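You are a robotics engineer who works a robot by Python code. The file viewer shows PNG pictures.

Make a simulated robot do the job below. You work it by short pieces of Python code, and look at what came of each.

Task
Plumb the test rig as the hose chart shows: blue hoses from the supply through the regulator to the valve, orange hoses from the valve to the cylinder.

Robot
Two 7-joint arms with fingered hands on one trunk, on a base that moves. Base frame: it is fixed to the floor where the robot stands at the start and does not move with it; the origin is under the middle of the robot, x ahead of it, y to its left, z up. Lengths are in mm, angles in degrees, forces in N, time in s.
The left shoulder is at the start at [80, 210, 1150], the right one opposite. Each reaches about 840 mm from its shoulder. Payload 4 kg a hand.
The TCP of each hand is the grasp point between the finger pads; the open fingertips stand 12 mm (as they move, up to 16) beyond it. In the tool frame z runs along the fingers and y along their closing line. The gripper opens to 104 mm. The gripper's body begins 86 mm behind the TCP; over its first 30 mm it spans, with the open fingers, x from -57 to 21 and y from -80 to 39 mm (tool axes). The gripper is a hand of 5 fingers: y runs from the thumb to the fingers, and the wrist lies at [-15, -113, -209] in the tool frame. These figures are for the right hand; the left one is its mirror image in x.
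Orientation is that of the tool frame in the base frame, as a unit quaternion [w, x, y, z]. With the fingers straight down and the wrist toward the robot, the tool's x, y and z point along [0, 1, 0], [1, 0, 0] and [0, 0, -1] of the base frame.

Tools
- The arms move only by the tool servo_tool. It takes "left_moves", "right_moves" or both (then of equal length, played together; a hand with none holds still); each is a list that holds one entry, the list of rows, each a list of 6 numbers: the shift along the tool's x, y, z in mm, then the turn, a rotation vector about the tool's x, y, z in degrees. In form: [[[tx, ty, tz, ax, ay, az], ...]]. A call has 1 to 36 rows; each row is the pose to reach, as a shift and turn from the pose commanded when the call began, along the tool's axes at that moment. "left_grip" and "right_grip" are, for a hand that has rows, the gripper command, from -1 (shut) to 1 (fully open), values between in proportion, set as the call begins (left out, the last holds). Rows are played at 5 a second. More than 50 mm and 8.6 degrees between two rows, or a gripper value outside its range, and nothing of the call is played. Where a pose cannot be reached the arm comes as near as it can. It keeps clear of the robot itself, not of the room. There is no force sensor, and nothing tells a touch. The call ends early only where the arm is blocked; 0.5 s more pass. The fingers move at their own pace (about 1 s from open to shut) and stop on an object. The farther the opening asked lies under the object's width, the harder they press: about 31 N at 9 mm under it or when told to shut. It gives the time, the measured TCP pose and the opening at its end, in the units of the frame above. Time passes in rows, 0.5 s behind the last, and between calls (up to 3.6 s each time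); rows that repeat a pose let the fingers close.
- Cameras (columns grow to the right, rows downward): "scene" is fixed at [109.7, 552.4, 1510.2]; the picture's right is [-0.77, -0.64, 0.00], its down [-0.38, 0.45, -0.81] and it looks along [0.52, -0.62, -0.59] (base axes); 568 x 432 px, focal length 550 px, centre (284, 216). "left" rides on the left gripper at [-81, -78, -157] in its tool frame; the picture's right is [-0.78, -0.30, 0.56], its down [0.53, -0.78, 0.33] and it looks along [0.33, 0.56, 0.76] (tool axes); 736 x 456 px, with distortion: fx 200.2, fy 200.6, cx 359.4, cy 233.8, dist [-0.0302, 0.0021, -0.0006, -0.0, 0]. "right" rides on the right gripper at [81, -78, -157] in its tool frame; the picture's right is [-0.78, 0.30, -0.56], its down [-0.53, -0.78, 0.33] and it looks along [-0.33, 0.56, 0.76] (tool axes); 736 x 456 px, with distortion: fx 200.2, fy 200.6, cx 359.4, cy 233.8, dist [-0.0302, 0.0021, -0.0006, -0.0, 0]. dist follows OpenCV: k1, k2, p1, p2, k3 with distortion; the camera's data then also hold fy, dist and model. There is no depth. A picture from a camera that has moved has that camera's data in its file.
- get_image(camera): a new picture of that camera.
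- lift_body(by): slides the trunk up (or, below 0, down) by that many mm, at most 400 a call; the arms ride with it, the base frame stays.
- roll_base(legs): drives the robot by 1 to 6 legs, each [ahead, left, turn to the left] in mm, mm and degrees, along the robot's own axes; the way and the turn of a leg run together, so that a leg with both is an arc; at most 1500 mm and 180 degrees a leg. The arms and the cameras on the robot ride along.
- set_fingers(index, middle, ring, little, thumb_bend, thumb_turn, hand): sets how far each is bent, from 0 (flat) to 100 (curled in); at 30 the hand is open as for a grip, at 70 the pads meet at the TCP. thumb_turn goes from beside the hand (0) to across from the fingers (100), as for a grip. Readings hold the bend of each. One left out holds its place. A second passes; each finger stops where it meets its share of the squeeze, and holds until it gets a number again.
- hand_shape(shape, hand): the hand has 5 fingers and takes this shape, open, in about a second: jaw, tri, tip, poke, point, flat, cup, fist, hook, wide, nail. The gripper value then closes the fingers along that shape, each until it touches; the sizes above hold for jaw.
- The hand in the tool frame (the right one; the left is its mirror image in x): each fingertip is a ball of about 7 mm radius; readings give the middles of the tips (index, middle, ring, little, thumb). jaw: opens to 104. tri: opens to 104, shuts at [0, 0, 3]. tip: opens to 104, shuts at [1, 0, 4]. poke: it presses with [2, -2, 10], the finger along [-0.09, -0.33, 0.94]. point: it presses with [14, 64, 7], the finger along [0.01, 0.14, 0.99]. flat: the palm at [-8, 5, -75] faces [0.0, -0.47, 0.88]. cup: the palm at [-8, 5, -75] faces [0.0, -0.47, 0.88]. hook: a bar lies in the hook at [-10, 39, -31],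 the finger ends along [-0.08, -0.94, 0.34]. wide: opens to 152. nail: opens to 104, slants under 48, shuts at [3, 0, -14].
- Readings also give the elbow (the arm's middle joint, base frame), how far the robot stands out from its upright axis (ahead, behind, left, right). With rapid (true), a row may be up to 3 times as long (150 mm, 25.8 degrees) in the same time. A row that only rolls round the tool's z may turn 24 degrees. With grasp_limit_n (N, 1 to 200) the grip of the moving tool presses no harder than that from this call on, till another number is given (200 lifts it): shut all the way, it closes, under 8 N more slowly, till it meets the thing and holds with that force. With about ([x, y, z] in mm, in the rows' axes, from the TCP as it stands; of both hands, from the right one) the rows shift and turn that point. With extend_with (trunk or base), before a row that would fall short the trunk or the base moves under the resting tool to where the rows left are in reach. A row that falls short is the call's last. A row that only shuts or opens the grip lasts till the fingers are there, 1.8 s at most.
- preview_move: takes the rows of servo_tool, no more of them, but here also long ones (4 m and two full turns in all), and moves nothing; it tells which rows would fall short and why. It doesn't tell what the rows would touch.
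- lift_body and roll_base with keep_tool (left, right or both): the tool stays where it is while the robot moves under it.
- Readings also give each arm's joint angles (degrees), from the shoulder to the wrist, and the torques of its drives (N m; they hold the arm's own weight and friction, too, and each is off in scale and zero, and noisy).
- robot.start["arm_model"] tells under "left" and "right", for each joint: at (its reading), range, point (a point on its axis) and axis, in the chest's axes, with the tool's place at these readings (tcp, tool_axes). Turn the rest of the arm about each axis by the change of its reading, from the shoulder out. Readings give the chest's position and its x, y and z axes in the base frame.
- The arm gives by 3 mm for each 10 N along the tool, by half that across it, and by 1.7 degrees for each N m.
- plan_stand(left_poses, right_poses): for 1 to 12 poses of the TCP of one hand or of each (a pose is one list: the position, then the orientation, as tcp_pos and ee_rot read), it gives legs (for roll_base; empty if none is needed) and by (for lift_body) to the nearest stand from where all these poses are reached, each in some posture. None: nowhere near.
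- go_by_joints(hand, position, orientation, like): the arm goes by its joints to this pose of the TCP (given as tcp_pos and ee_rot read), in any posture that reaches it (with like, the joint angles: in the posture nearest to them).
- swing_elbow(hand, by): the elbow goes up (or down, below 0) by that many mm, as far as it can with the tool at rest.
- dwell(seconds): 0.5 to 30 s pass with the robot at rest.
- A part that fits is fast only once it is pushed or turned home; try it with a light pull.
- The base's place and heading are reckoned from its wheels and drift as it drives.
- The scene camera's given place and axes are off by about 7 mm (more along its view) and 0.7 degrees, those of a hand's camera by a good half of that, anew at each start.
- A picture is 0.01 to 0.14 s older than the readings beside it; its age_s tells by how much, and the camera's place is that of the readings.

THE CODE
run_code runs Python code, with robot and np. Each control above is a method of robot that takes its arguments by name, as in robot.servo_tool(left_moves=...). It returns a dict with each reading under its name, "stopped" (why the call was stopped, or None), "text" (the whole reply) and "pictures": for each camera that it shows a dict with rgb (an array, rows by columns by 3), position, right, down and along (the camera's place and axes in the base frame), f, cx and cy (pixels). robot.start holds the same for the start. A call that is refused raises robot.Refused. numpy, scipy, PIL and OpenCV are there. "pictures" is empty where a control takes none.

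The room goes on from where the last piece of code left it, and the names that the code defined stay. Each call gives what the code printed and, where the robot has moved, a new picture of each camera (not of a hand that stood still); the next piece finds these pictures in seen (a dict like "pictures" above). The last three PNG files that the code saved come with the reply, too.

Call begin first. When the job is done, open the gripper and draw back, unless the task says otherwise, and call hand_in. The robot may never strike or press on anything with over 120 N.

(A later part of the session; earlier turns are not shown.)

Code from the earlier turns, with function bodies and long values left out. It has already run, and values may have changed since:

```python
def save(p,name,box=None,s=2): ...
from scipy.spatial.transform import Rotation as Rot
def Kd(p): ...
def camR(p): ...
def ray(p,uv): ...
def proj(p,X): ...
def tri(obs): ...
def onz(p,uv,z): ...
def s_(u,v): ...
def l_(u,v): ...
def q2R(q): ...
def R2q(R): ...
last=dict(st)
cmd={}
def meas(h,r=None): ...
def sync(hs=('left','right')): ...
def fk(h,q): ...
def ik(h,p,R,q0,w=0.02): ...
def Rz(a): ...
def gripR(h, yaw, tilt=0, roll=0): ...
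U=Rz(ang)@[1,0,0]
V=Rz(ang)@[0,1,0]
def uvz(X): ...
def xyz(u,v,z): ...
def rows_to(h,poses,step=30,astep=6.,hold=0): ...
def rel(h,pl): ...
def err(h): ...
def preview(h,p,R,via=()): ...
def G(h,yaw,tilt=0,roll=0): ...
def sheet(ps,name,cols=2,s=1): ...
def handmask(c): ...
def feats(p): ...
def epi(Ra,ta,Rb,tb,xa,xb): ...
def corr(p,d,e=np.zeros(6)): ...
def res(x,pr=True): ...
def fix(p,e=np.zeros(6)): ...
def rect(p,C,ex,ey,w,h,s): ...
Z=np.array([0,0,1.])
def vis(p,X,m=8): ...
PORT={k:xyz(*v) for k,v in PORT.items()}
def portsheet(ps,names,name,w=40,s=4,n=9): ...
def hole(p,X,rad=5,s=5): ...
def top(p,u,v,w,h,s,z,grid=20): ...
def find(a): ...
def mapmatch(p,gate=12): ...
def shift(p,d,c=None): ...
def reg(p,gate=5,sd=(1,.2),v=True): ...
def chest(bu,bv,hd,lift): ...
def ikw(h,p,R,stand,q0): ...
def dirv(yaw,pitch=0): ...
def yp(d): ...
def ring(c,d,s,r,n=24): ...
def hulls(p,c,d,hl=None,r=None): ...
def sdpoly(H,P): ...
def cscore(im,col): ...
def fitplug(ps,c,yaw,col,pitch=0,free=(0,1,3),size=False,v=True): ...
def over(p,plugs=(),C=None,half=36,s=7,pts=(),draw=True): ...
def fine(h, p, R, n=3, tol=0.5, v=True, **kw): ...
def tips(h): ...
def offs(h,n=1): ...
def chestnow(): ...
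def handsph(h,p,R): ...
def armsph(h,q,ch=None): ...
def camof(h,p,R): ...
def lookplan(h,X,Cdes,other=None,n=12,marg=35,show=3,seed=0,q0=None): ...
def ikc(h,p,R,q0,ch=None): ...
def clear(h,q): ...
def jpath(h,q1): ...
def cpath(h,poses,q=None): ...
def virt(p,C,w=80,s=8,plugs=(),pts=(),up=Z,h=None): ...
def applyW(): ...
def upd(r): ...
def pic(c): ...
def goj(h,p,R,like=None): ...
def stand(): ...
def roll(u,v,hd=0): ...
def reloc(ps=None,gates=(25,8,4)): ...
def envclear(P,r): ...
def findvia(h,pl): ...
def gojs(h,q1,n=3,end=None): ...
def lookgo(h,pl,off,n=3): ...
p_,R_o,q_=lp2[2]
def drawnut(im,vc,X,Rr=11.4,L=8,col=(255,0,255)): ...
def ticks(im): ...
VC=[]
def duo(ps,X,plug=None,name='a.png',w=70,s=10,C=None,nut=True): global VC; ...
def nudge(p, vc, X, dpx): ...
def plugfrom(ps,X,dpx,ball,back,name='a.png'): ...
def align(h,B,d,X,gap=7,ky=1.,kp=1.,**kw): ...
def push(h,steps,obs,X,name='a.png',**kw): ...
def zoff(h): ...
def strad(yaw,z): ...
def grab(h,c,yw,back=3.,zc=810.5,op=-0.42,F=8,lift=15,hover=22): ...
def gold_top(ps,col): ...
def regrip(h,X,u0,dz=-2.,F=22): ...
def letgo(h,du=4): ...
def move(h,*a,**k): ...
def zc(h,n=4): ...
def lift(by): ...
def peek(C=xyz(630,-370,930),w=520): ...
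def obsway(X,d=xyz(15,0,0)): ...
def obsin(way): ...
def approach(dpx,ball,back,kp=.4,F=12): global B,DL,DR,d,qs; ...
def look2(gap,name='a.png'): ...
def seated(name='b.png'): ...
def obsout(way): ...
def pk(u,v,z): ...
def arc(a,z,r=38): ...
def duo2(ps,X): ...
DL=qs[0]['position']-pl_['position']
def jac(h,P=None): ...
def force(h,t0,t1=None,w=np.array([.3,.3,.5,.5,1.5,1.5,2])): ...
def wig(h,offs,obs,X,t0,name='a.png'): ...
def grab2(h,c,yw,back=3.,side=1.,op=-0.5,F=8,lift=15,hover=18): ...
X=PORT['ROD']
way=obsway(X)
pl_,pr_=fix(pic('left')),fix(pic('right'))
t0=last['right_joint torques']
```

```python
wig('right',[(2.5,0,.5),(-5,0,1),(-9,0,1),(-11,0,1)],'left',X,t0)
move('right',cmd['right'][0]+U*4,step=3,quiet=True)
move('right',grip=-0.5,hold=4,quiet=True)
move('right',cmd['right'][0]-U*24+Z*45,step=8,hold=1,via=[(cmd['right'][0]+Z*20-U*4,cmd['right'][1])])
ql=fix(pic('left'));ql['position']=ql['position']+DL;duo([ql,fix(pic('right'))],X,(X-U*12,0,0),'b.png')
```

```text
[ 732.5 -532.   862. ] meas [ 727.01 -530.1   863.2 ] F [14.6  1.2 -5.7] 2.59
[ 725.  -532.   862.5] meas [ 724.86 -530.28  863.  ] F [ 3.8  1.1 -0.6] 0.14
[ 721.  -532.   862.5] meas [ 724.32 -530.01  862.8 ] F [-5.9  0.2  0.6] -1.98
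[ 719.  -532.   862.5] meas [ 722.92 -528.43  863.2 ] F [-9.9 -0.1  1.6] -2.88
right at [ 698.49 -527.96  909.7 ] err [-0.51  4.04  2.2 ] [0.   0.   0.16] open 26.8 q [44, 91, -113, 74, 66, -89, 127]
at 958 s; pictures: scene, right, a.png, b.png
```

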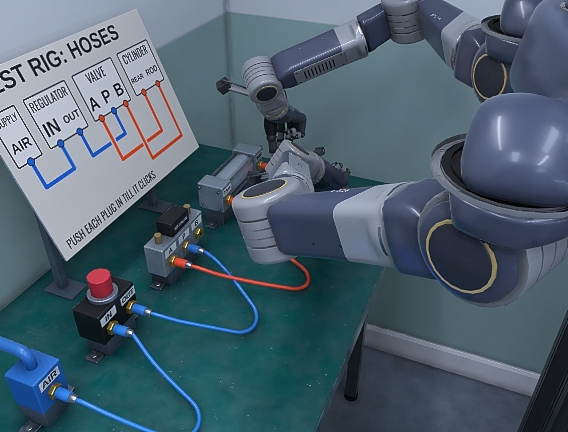

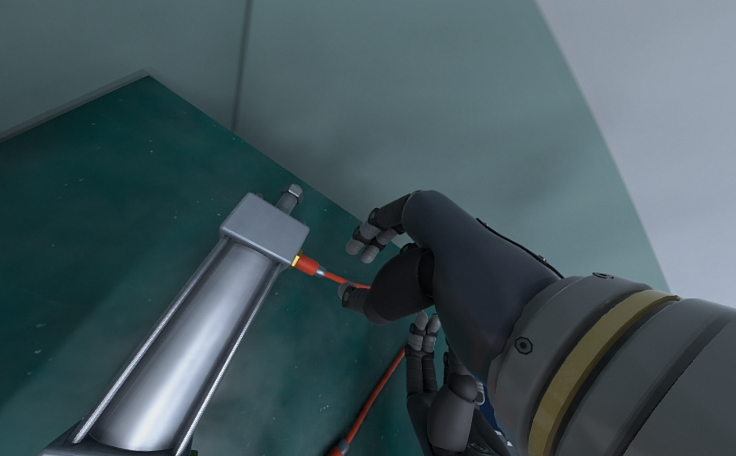

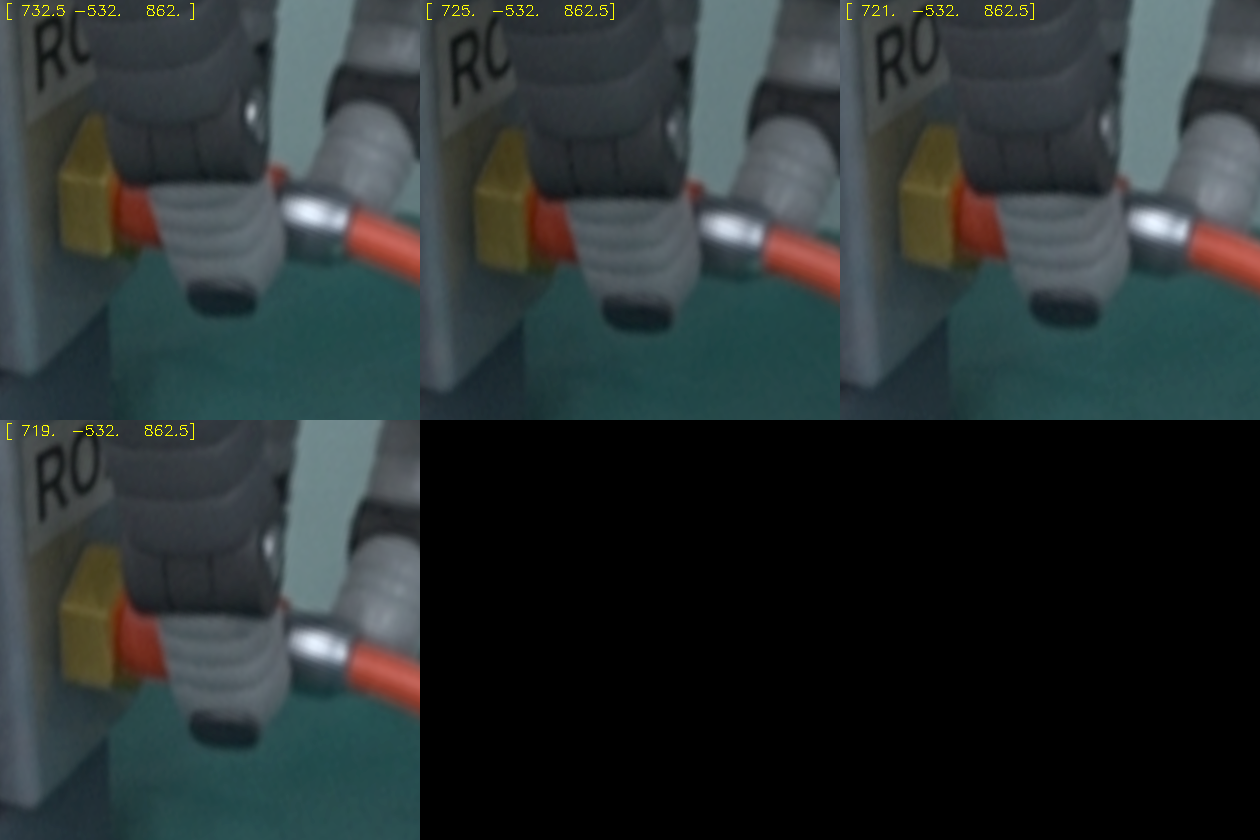

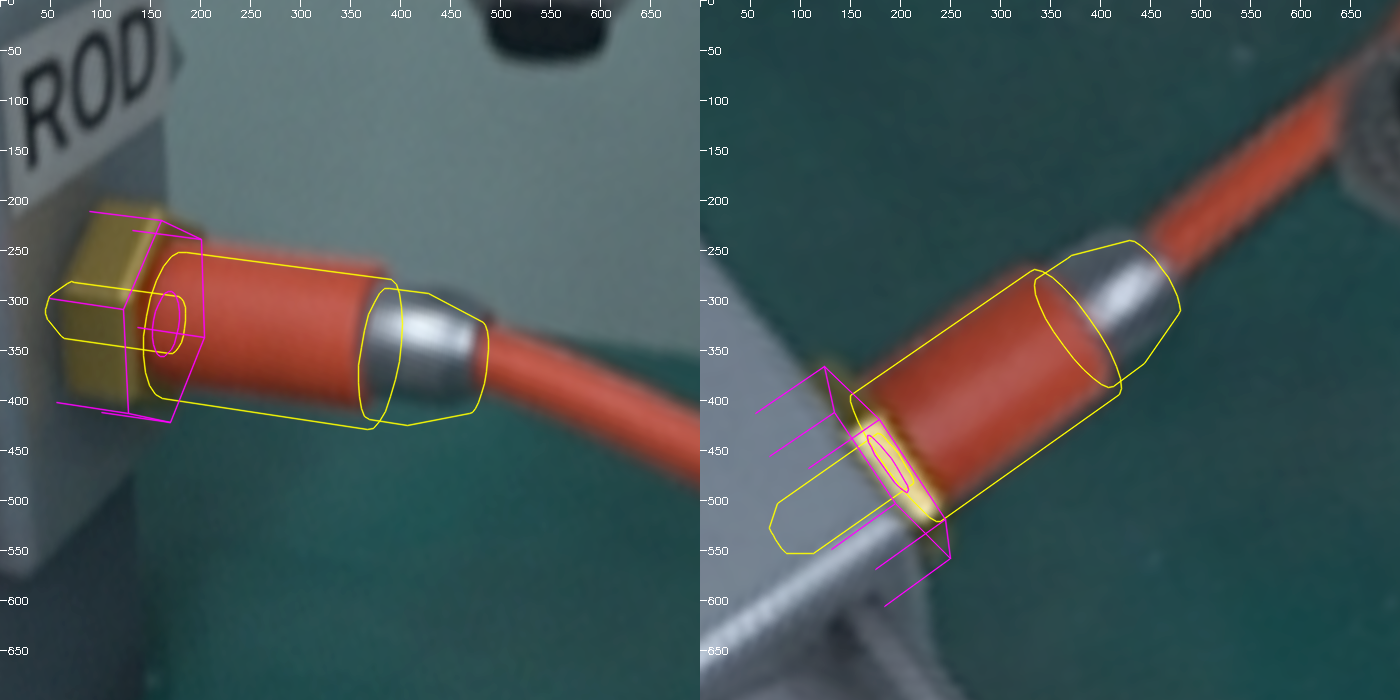

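```python
obsout(way)
move('left',xyz(560,-130+300,1200),R_o,step=35)
move('right',xyz(600,-480,980),G('right',35),step=20)
roll(165,-10)
ps=reloc();print(stand())
q=ps[1]
save(top(q,600,-400,560,380,2.2,806),'a.png',s=1)
```

```text
left at [ 559.38  173.09 1201.2 ] err [-0.62  3.09  1.2 ] [-0.33  0.09  0.12] open 35.9 q [80, 90, -73, 75, -33, 111, -55]
right at [ 600.12 -476.23  981.1 ] err [0.12 3.77 1.1 ] [ 0.   -0.   -0.06] open 26.7 q [67, 99, -104, 117, 56, -84, 111]
stand [168.7  -10.45   0.89]
reloc n [13, 71] d [3.58 3.49] -0.11 med 0.49
[172.05  -6.06   0.78]
at 969 s; pictures: scene, right, left, a.png
```

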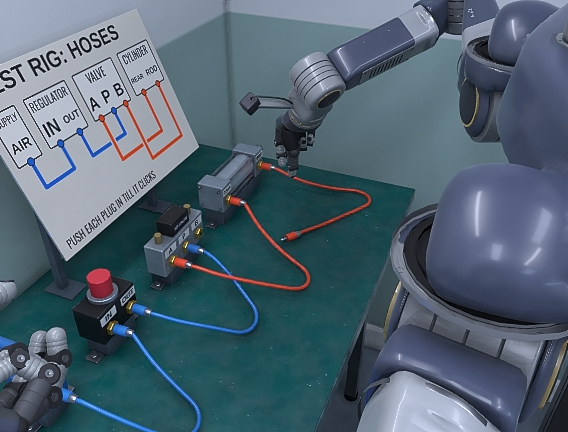

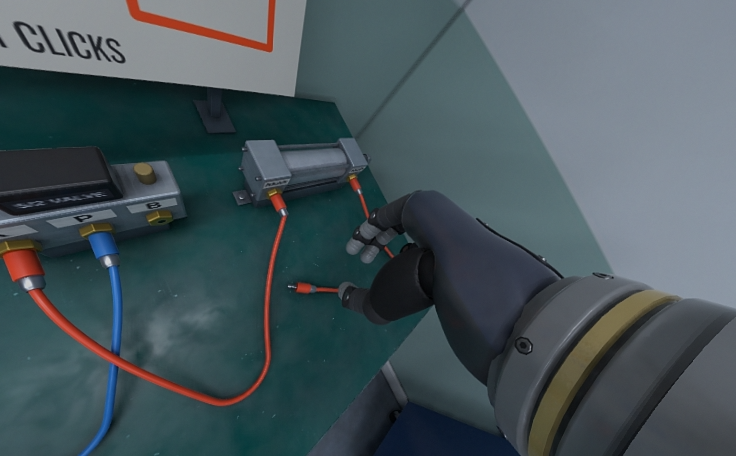

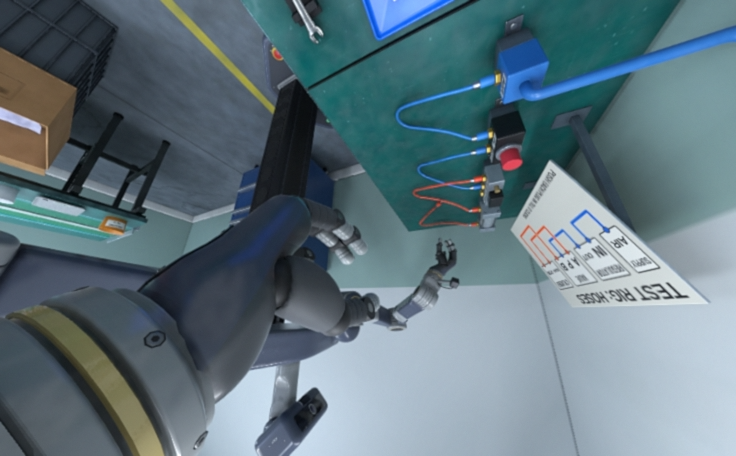

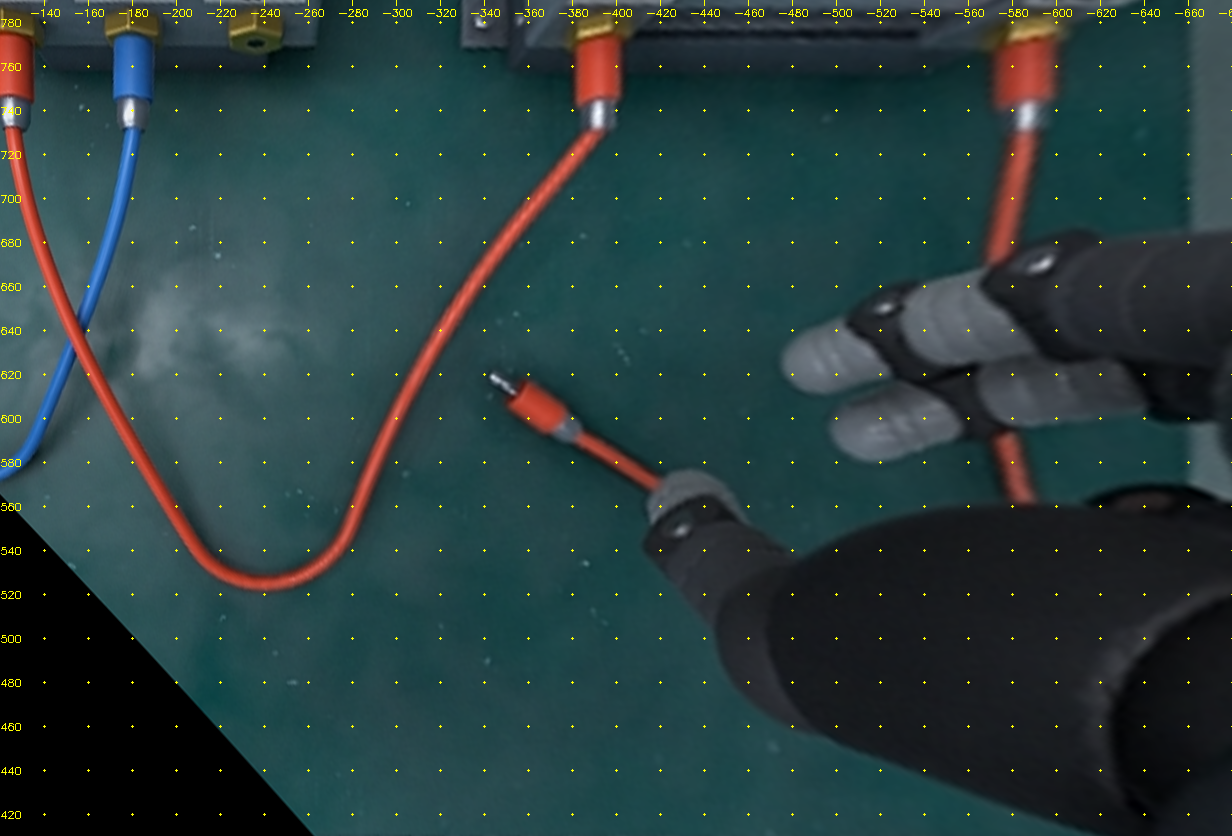

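```python
c,yw,_=fitplug([q],xyz(604,-363,810),56,'o')
R=G('right',yw);preview('right',c,R,via=[(c+Z*100,R)])
assert move('right',c+Z*100,R,grip=-0.5,step=20,hold=1)
assert move('right',c-3*dirv(yw)+Z*35,R,step=15,hold=2)
q=fix(pic('right'));c,yw,_=fitplug([q],c,yw,'o')
grab2('right',c,yw,back=2.8,side=1)
```

```text
plug [ 605.39 -361.93  810.     53.73    0.     11.1     7.6 ] rms 0.101
every row is in reach
right fingertips at the last pose, as now bent (base frame): [[703.0, -170.0, 806.0], [697.0, -187.0, 806.0], [667.0, -193.0, 866.0], [662.0, -204.0, 872.0], [662.0, -165.0, 807.0]]
right at [ 605.41 -361.89  909.  ] err [ 0.02  0.04 -1.  ] [-0.    0.   -0.22] open 26.7 q [74, 91, -119, 115, 36, -64, 99]
right at [ 604.09 -365.15  845.4 ] err [ 0.48 -0.8   0.4 ] [-0.    0.   -0.22] open 26.7 q [74, 81, -126, 109, 25, -61, 103]
plug [ 606.24 -359.23  810.     53.72    0.     11.1     7.6 ] rms 0.098
right at [ 604.41 -361.06  828.4 ] err [-0.98  1.02  0.1 ] [-0.    0.   -0.22] open 26.7 q [73, 78, -128, 106, 22, -60, 104]
plug [ 605.12 -359.19  810.     54.15    0.     11.1     7.6 ] rms 0.107
right at [ 606.12 -362.64  811.4 ] err [ 1.19 -0.49  1.35] [-0.07  0.09  0.3 ] open 27.2 q [73, 76, -129, 104, 20, -59, 104]
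right at [ 605.04 -361.05  811.7 ] err [0.11 1.1  1.65] [0.03 0.16 0.23] open 8.6 q [73, 76, -129, 104, 20, -59, 104]
right at [ 605.97 -362.8   826.6 ] err [ 1.04 -0.65  1.55] [-0.07  0.09  0.14] open 7.7 q [73, 78, -128, 106, 22, -60, 103]
[[8.8, 9.6, 4.4], [-8.2, 11.7, 4.2], [-25.0, -4.6, -65.9], [-37.4, -6.6, -70.1], [-0.9, -14.7, 3.0]]
at 980 s; pictures: scene, right, a.png
```

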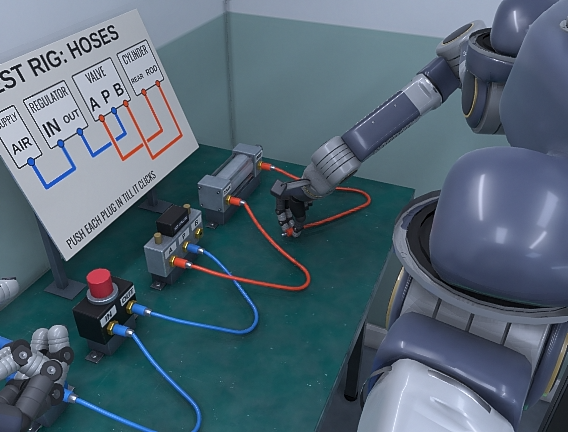

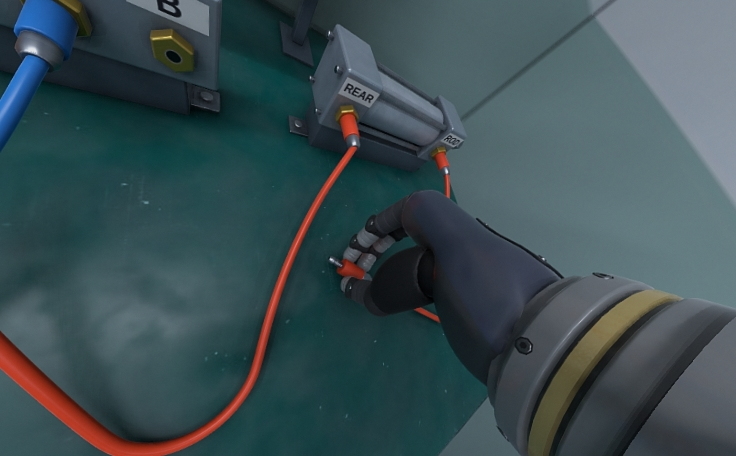

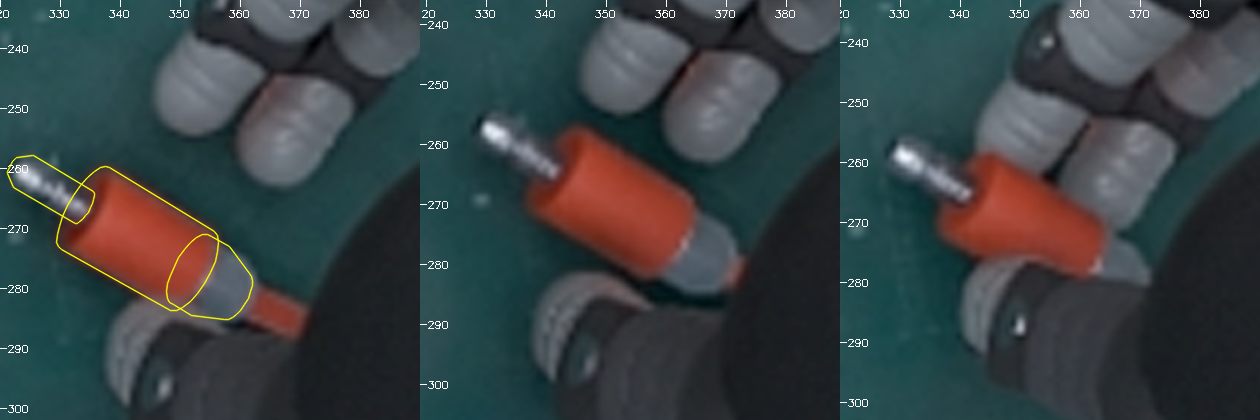

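```python
X=PORT['B']
ims=[]
for (u,v,z,y) in [(608,-355,868,52),(635,-310,875,45),(665,-270,872,33),(685,-248,868,18)]:
    assert move('right',xyz(u,v,z),G('right',y),step=7,astep=3,quiet=True)
    print(last['right_fingertips'][0],last['right_fingertips'][1],last['right_fingertips'][4]);ims.append(over(fix(pic('right')),C=meas('right')[0],half=35,s=5))
sheet(ims,'a.png',cols=4);print(last['right_joint angles'],uvz(np.array(last['right_elbow'])))
```

```text
[8.8, 9.6, 4.4] [-8.2, 11.7, 4.2] [-0.9, -14.7, 3.0]
[8.8, 9.6, 4.4] [-7.6, 10.2, 4.2] [-0.4, -14.6, 3.8]
[8.8, 9.6, 4.4] [-8.9, 9.9, 4.1] [-0.4, -14.6, 3.8]
[8.8, 9.6, 4.4] [-8.9, 9.9, 4.1] [-0.4, -14.6, 3.8]
[35.2, 71.8, -102.6, 85.5, 43.0, -99.6, 127.8] [ 480.36 -395.57 1140.1 ]
at 987 s; pictures: scene, right, a.png
```

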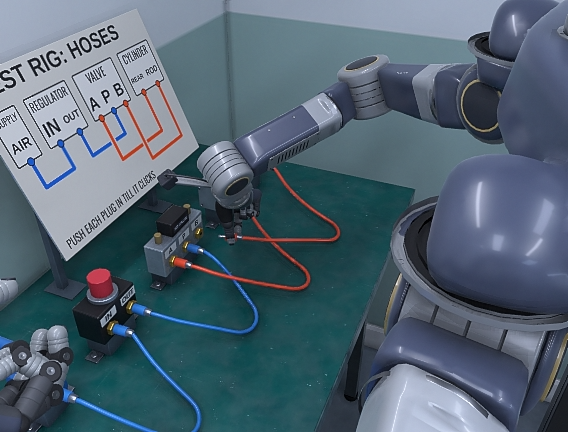

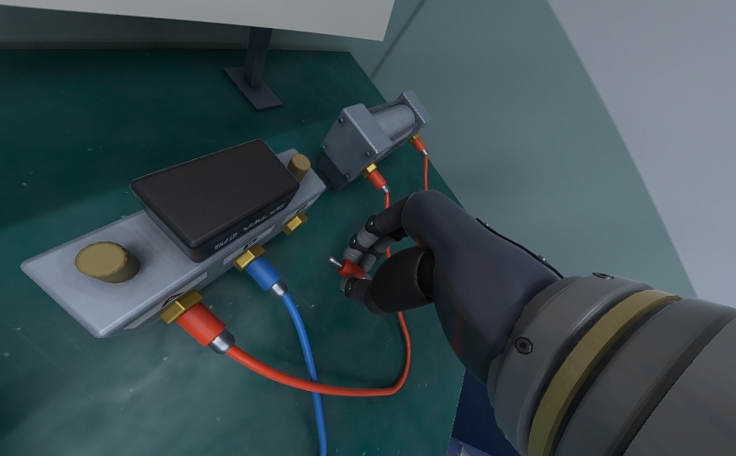

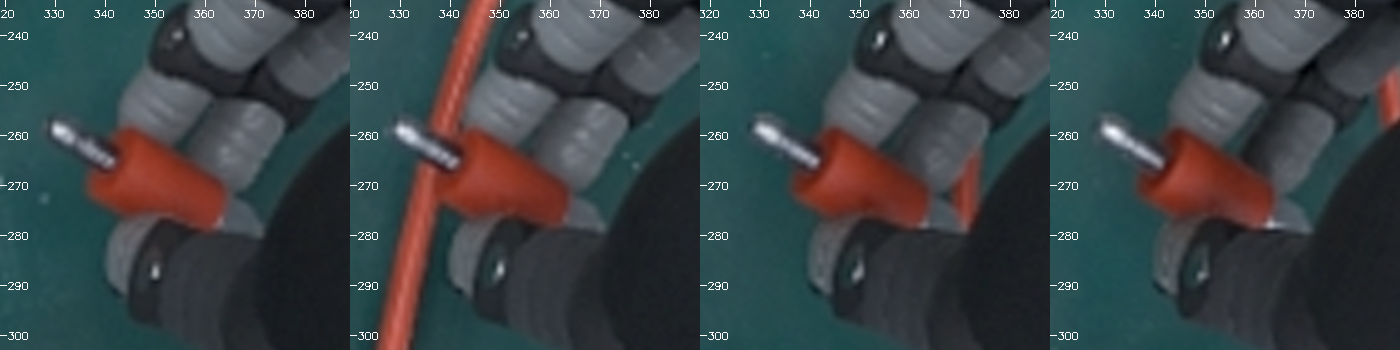

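```python
r=upd(robot.swing_elbow(hand='right',by=60));print(r['stopped'],uvz(np.array(last['right_elbow'])),last['right_joint angles'])
assert move('right',X+xyz(-45,-3,1),G('right',0),step=6,astep=3,hold=1)
way=obsway(X)
cl=cpath('left',rows_to('left',way,40,10))[0]
if min(cl)>18:
    obsin(way)
pl_,pr_=fix(pic('left')),fix(pic('right')); duo([pl_,pr_],X)
```

```text
None [ 504.17 -382.82 1207.  ] [31.0, 83.6, -115.4, 85.5, 57.2, -90.0, 136.0]
right at [ 700.35 -239.83  864.5 ] err [ 0.52  1.06 -0.3 ] [ 0.   -0.    0.37] open 7.1 q [24, 80, -110, 72, 63, -97, 143]
(array([45.04, 31.27]), np.float64(0.0), [7, 60, -99, 72, -63, 30, -37])
every row is in reach
left fingertips at the last pose, as now bent (base frame): [[623.0, -61.0, 885.0], [608.0, -67.0, 893.0], [581.0, -13.0, 926.0], [570.0, -11.0, 932.0], [633.0, -53.0, 935.0]]
[183.  83.]
[90. 47.]
[47. 30.]
at 998 s; pictures: scene, right, left, a.png
```

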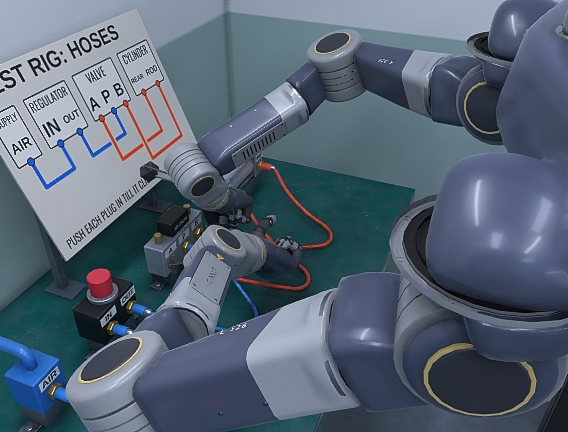

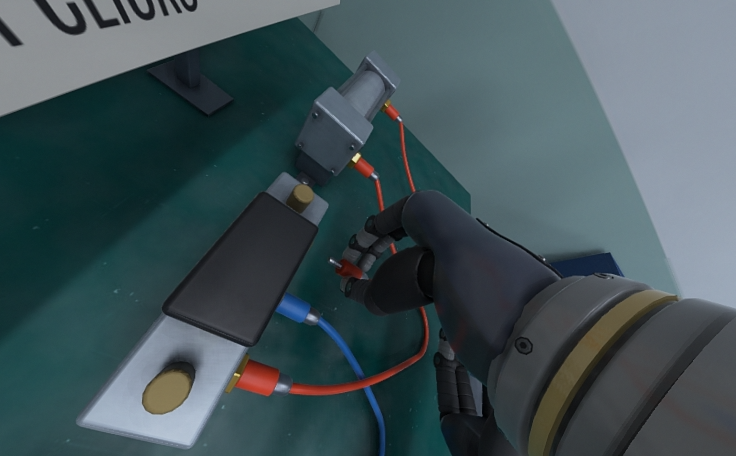

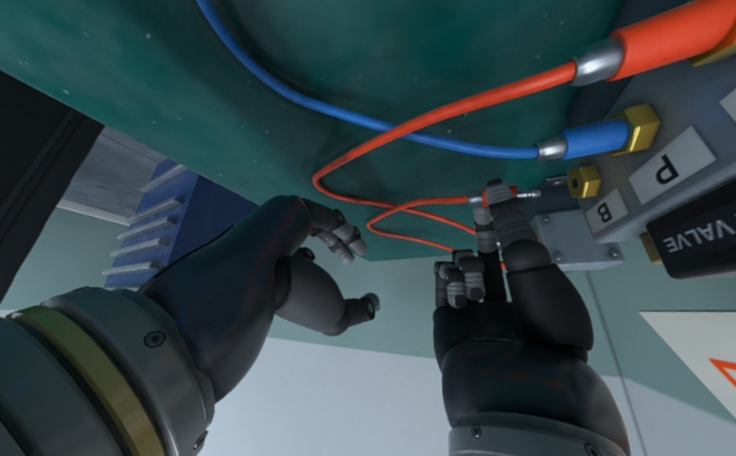

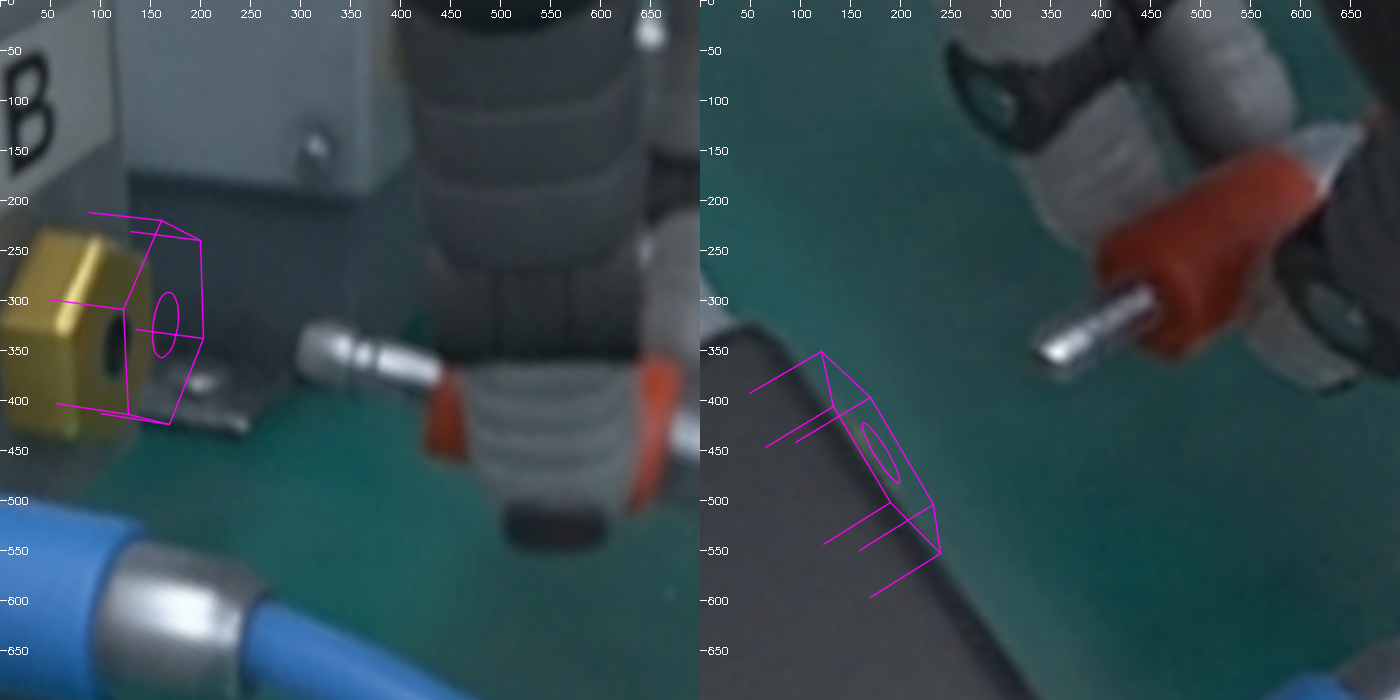

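```python
ps=reloc([pl_,pr_]);pl_,pr_=ps
ims=[]
for p,names in((pr_,['A','P','REAR']),(pl_,['A','P','B'])):
    for n in names:
        Y=PORT[n];im=virt(p,Y-U*15,60,7,plugs=[(Y-U*11.3,0,0)] if n!='B' else []);drawnut(im,virt.cam,Y);ims.append(ticks(im))
sheet(ims,'b.png',cols=3)
duo([pl_,pr_],X)
```

```text
reloc n [0, 2] d [-0.98 -3.69] 0.38 med 0.14
at 998 s; pictures: b.png, a.png
```

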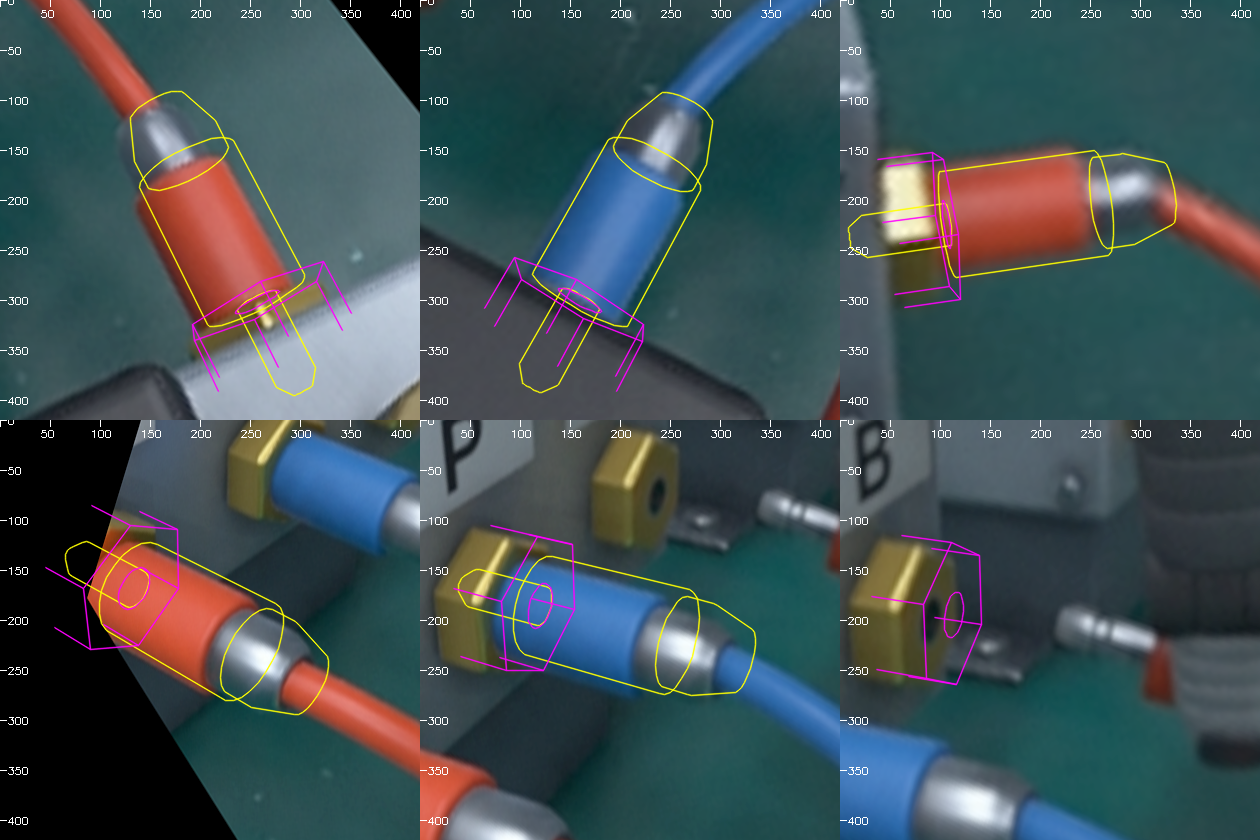

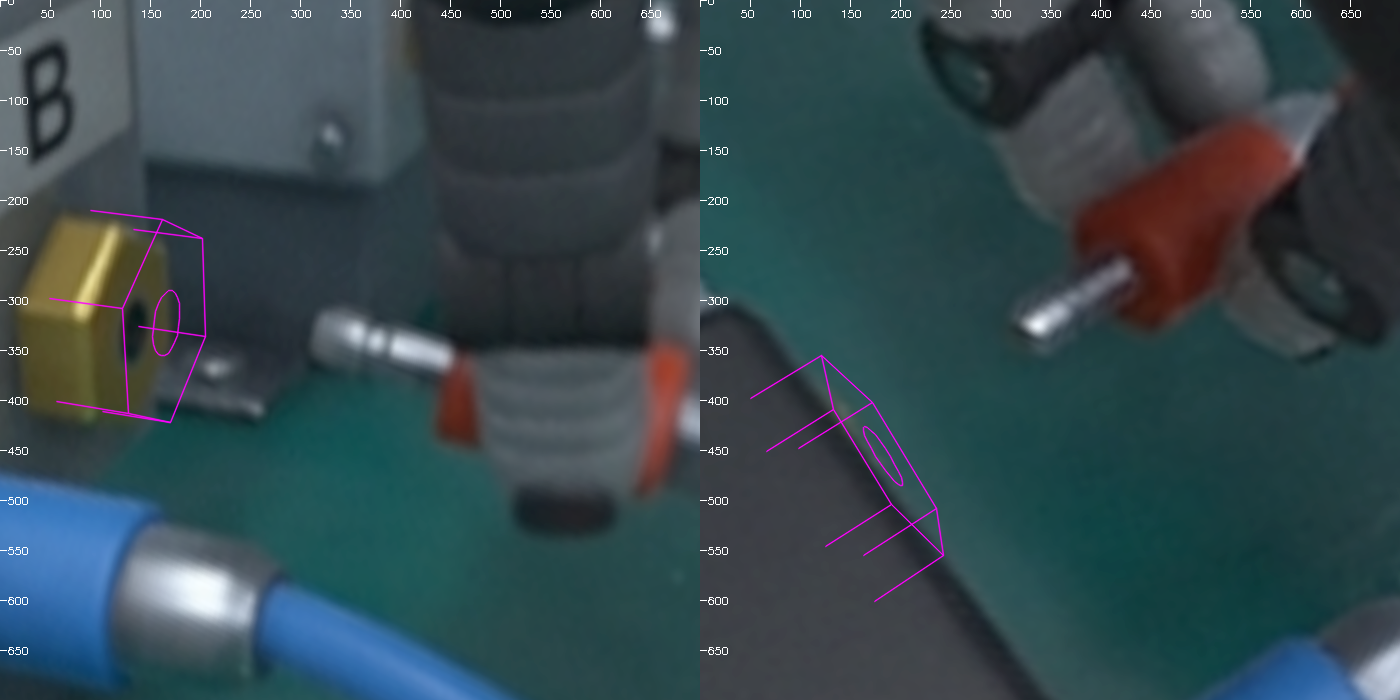

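```python
approach([(-31,8),(-14,-4)],[(338,337),(340,322)],[(657,420),(625,112)],kp=.7,F=8)
print(last['right_fingertips'])
```

```text
ball-port [-21.53  -1.27   1.83] resid [-2.    1.23  0.72 -2.23] yaw 9.7 pitch 11.7
right at [ 714.06 -240.63  865.8 ] err [ 0.51 -1.12 -0.57] [ 0.04 -0.19  0.26] open 7.7 q [16, 79, -107, 53, 71, -104, 137]
[[9.1, 9.9, 3.1], [-8.8, 9.9, 3.8], [-24.8, -4.1, -64.6], [-37.4, -6.6, -70.1], [0.4, -14.3, 3.1]]
at 1001 s; pictures: scene, right, b.png, a.png
```

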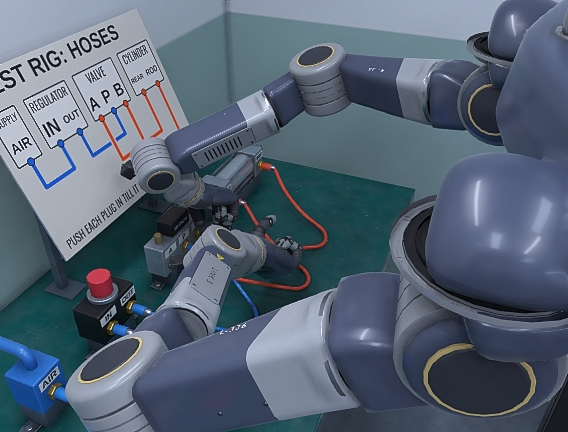

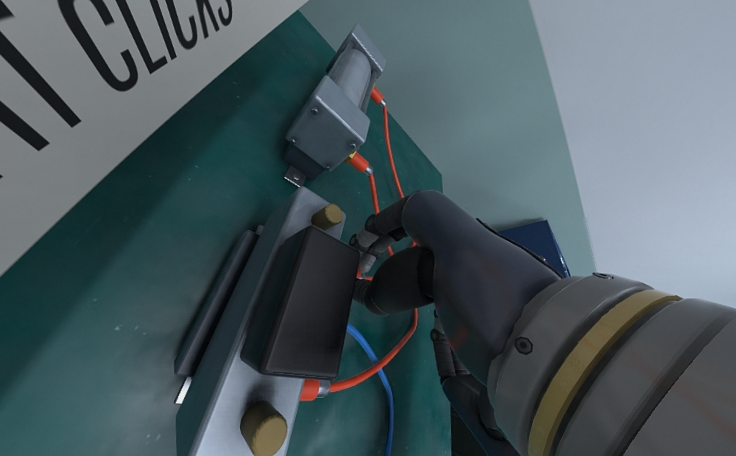

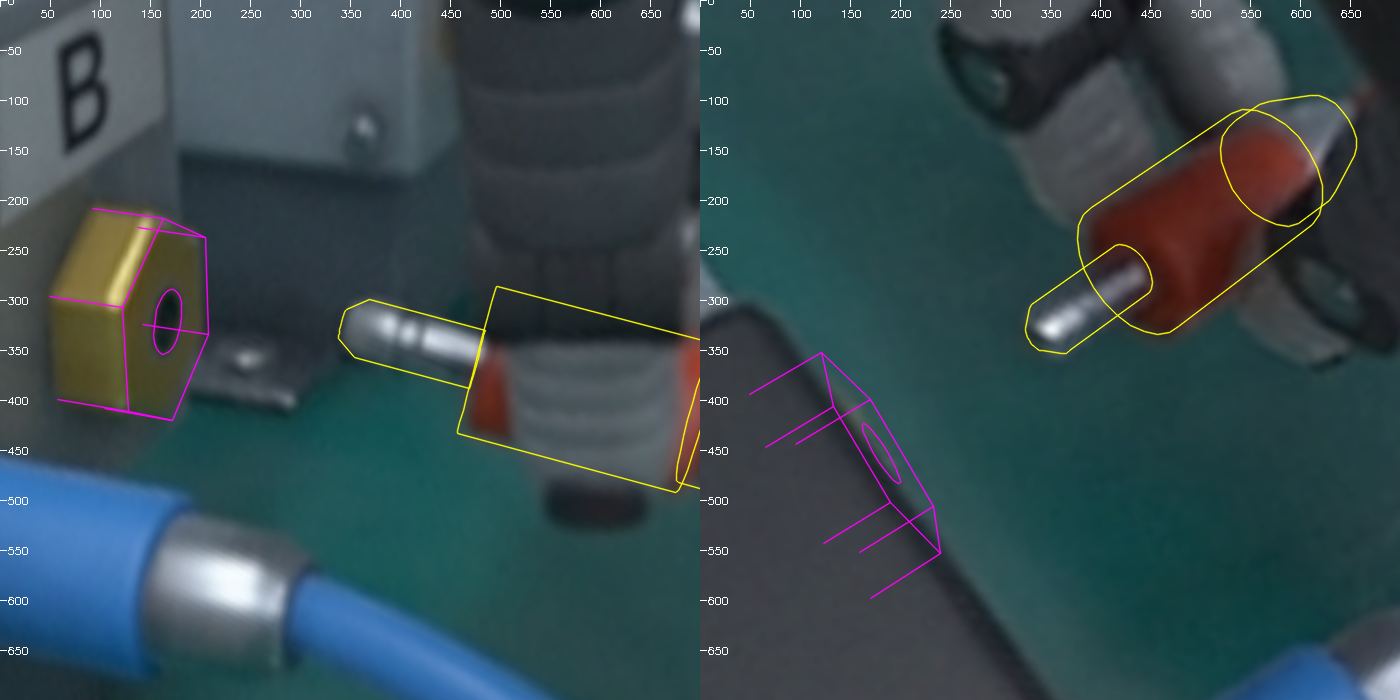

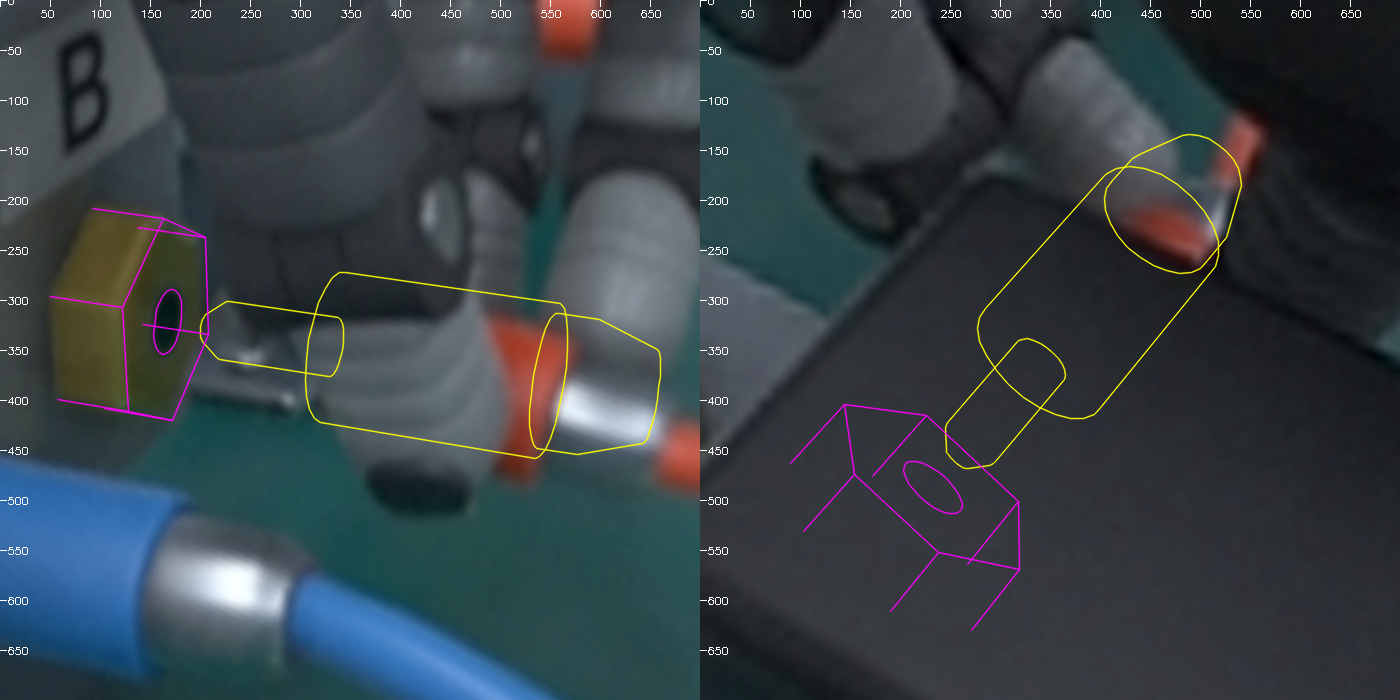

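```python
ql=fix(pic('left'));save(virt(ql,X+xyz(-10,20,50),170,4),'b.png',s=1)
Rn=Rot.from_rotvec(V*np.radians(3)).as_matrix()@G('right',-3)
move('right',xyz(690,-241,864.5),Rn,step=5,astep=2,hold=2)
pl_,pr_=fix(pic('left')),fix(pic('right')); duo([pl_,pr_],X,C=X-U*32,w=90,s=7.7)
```

```text
right at [ 690.84 -240.75  864.2 ] err [ 0.84  0.25 -0.3 ] [-0.08  0.13  0.06] open 9.4 q [23, 79, -109, 69, 66, -100, 144]
at 1004 s; pictures: scene, right, b.png, a.png
```

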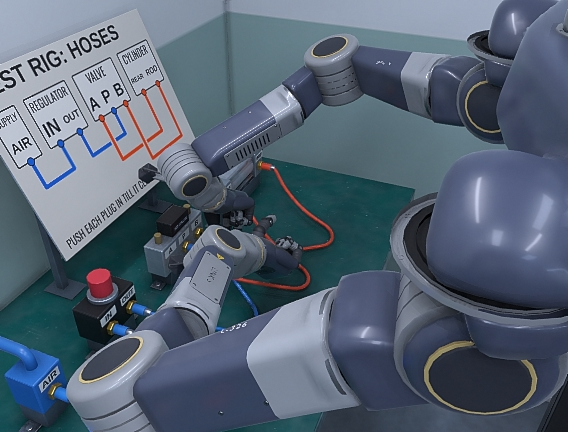

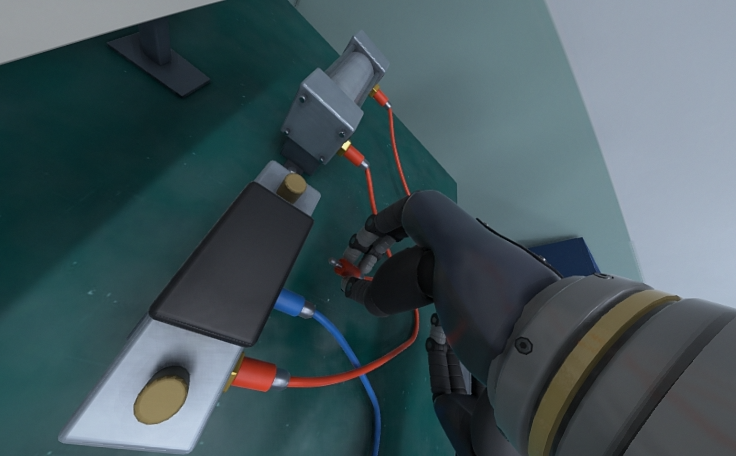

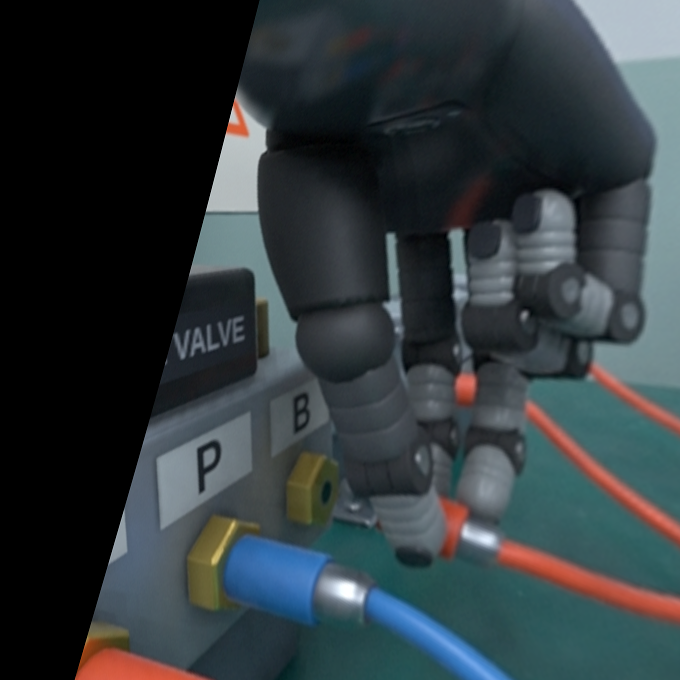

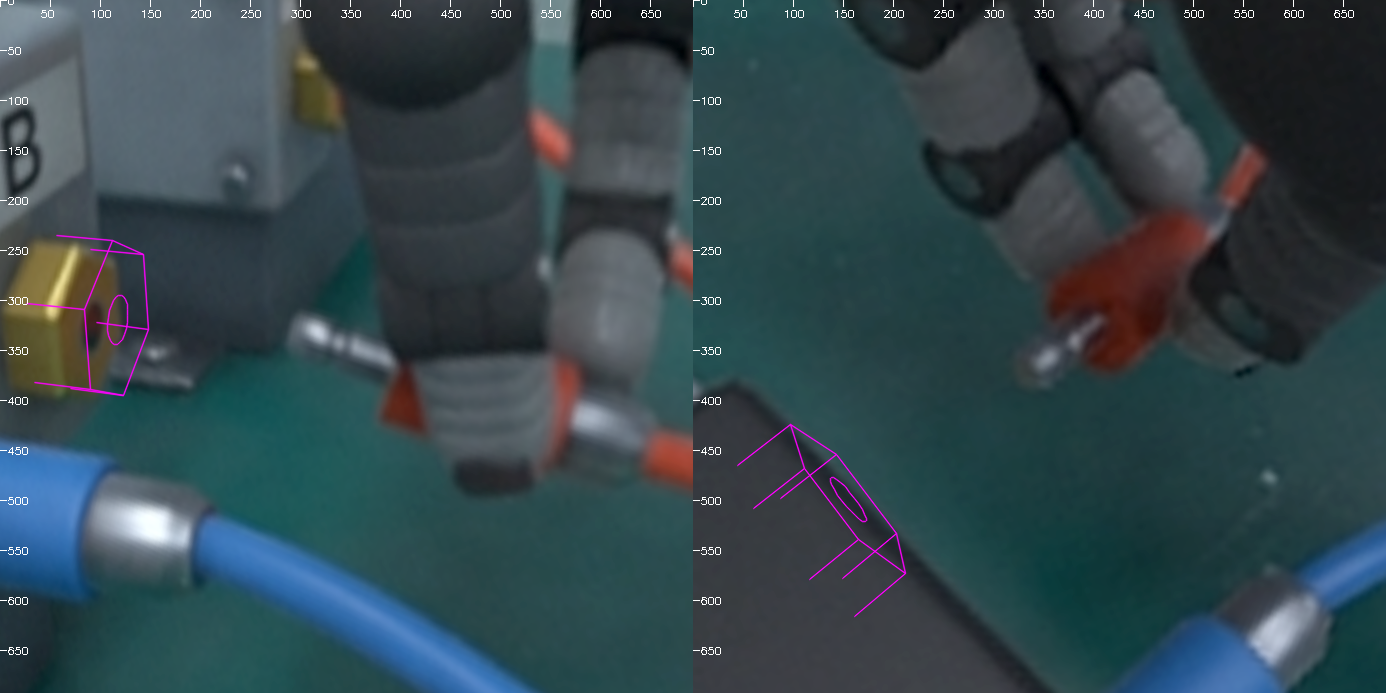

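```python
VC0=list(VC)
ims=[]
for n in ['A','P','REAR']:
    Y=PORT[n];im=virt(pr_,Y-U*15,60,7,plugs=[(Y-U*11.,0,0)]);drawnut(im,virt.cam,Y);ims.append(ticks(im))
sheet(ims,'c.png',cols=3)
for n,col in(('A','o'),('P','b'),('REAR','o')):
    Y=PORT[n];cc,_,_=fitplug([pr_],Y-U*11,0,col,free=(0,1),v=False);print(n,uvz(cc-(Y-U*11)))
B,d,qs=plugfrom([pl_,pr_],X,[(-23,7),(-11,-3)],[(308,333),(347,362)],[(645,450),(535,200)],name='b.png')
```

```text
A [ 1.94 -0.48  0.  ]
P [-0.1   0.41  0.  ]
REAR [3.1  0.86 0.  ]
ball-port [-30.46   4.06   3.8 ] resid [-7.03  5.19  1.59 -8.55] yaw 10.6 pitch 19.0
at 1004 s; pictures: c.png, b.png
```

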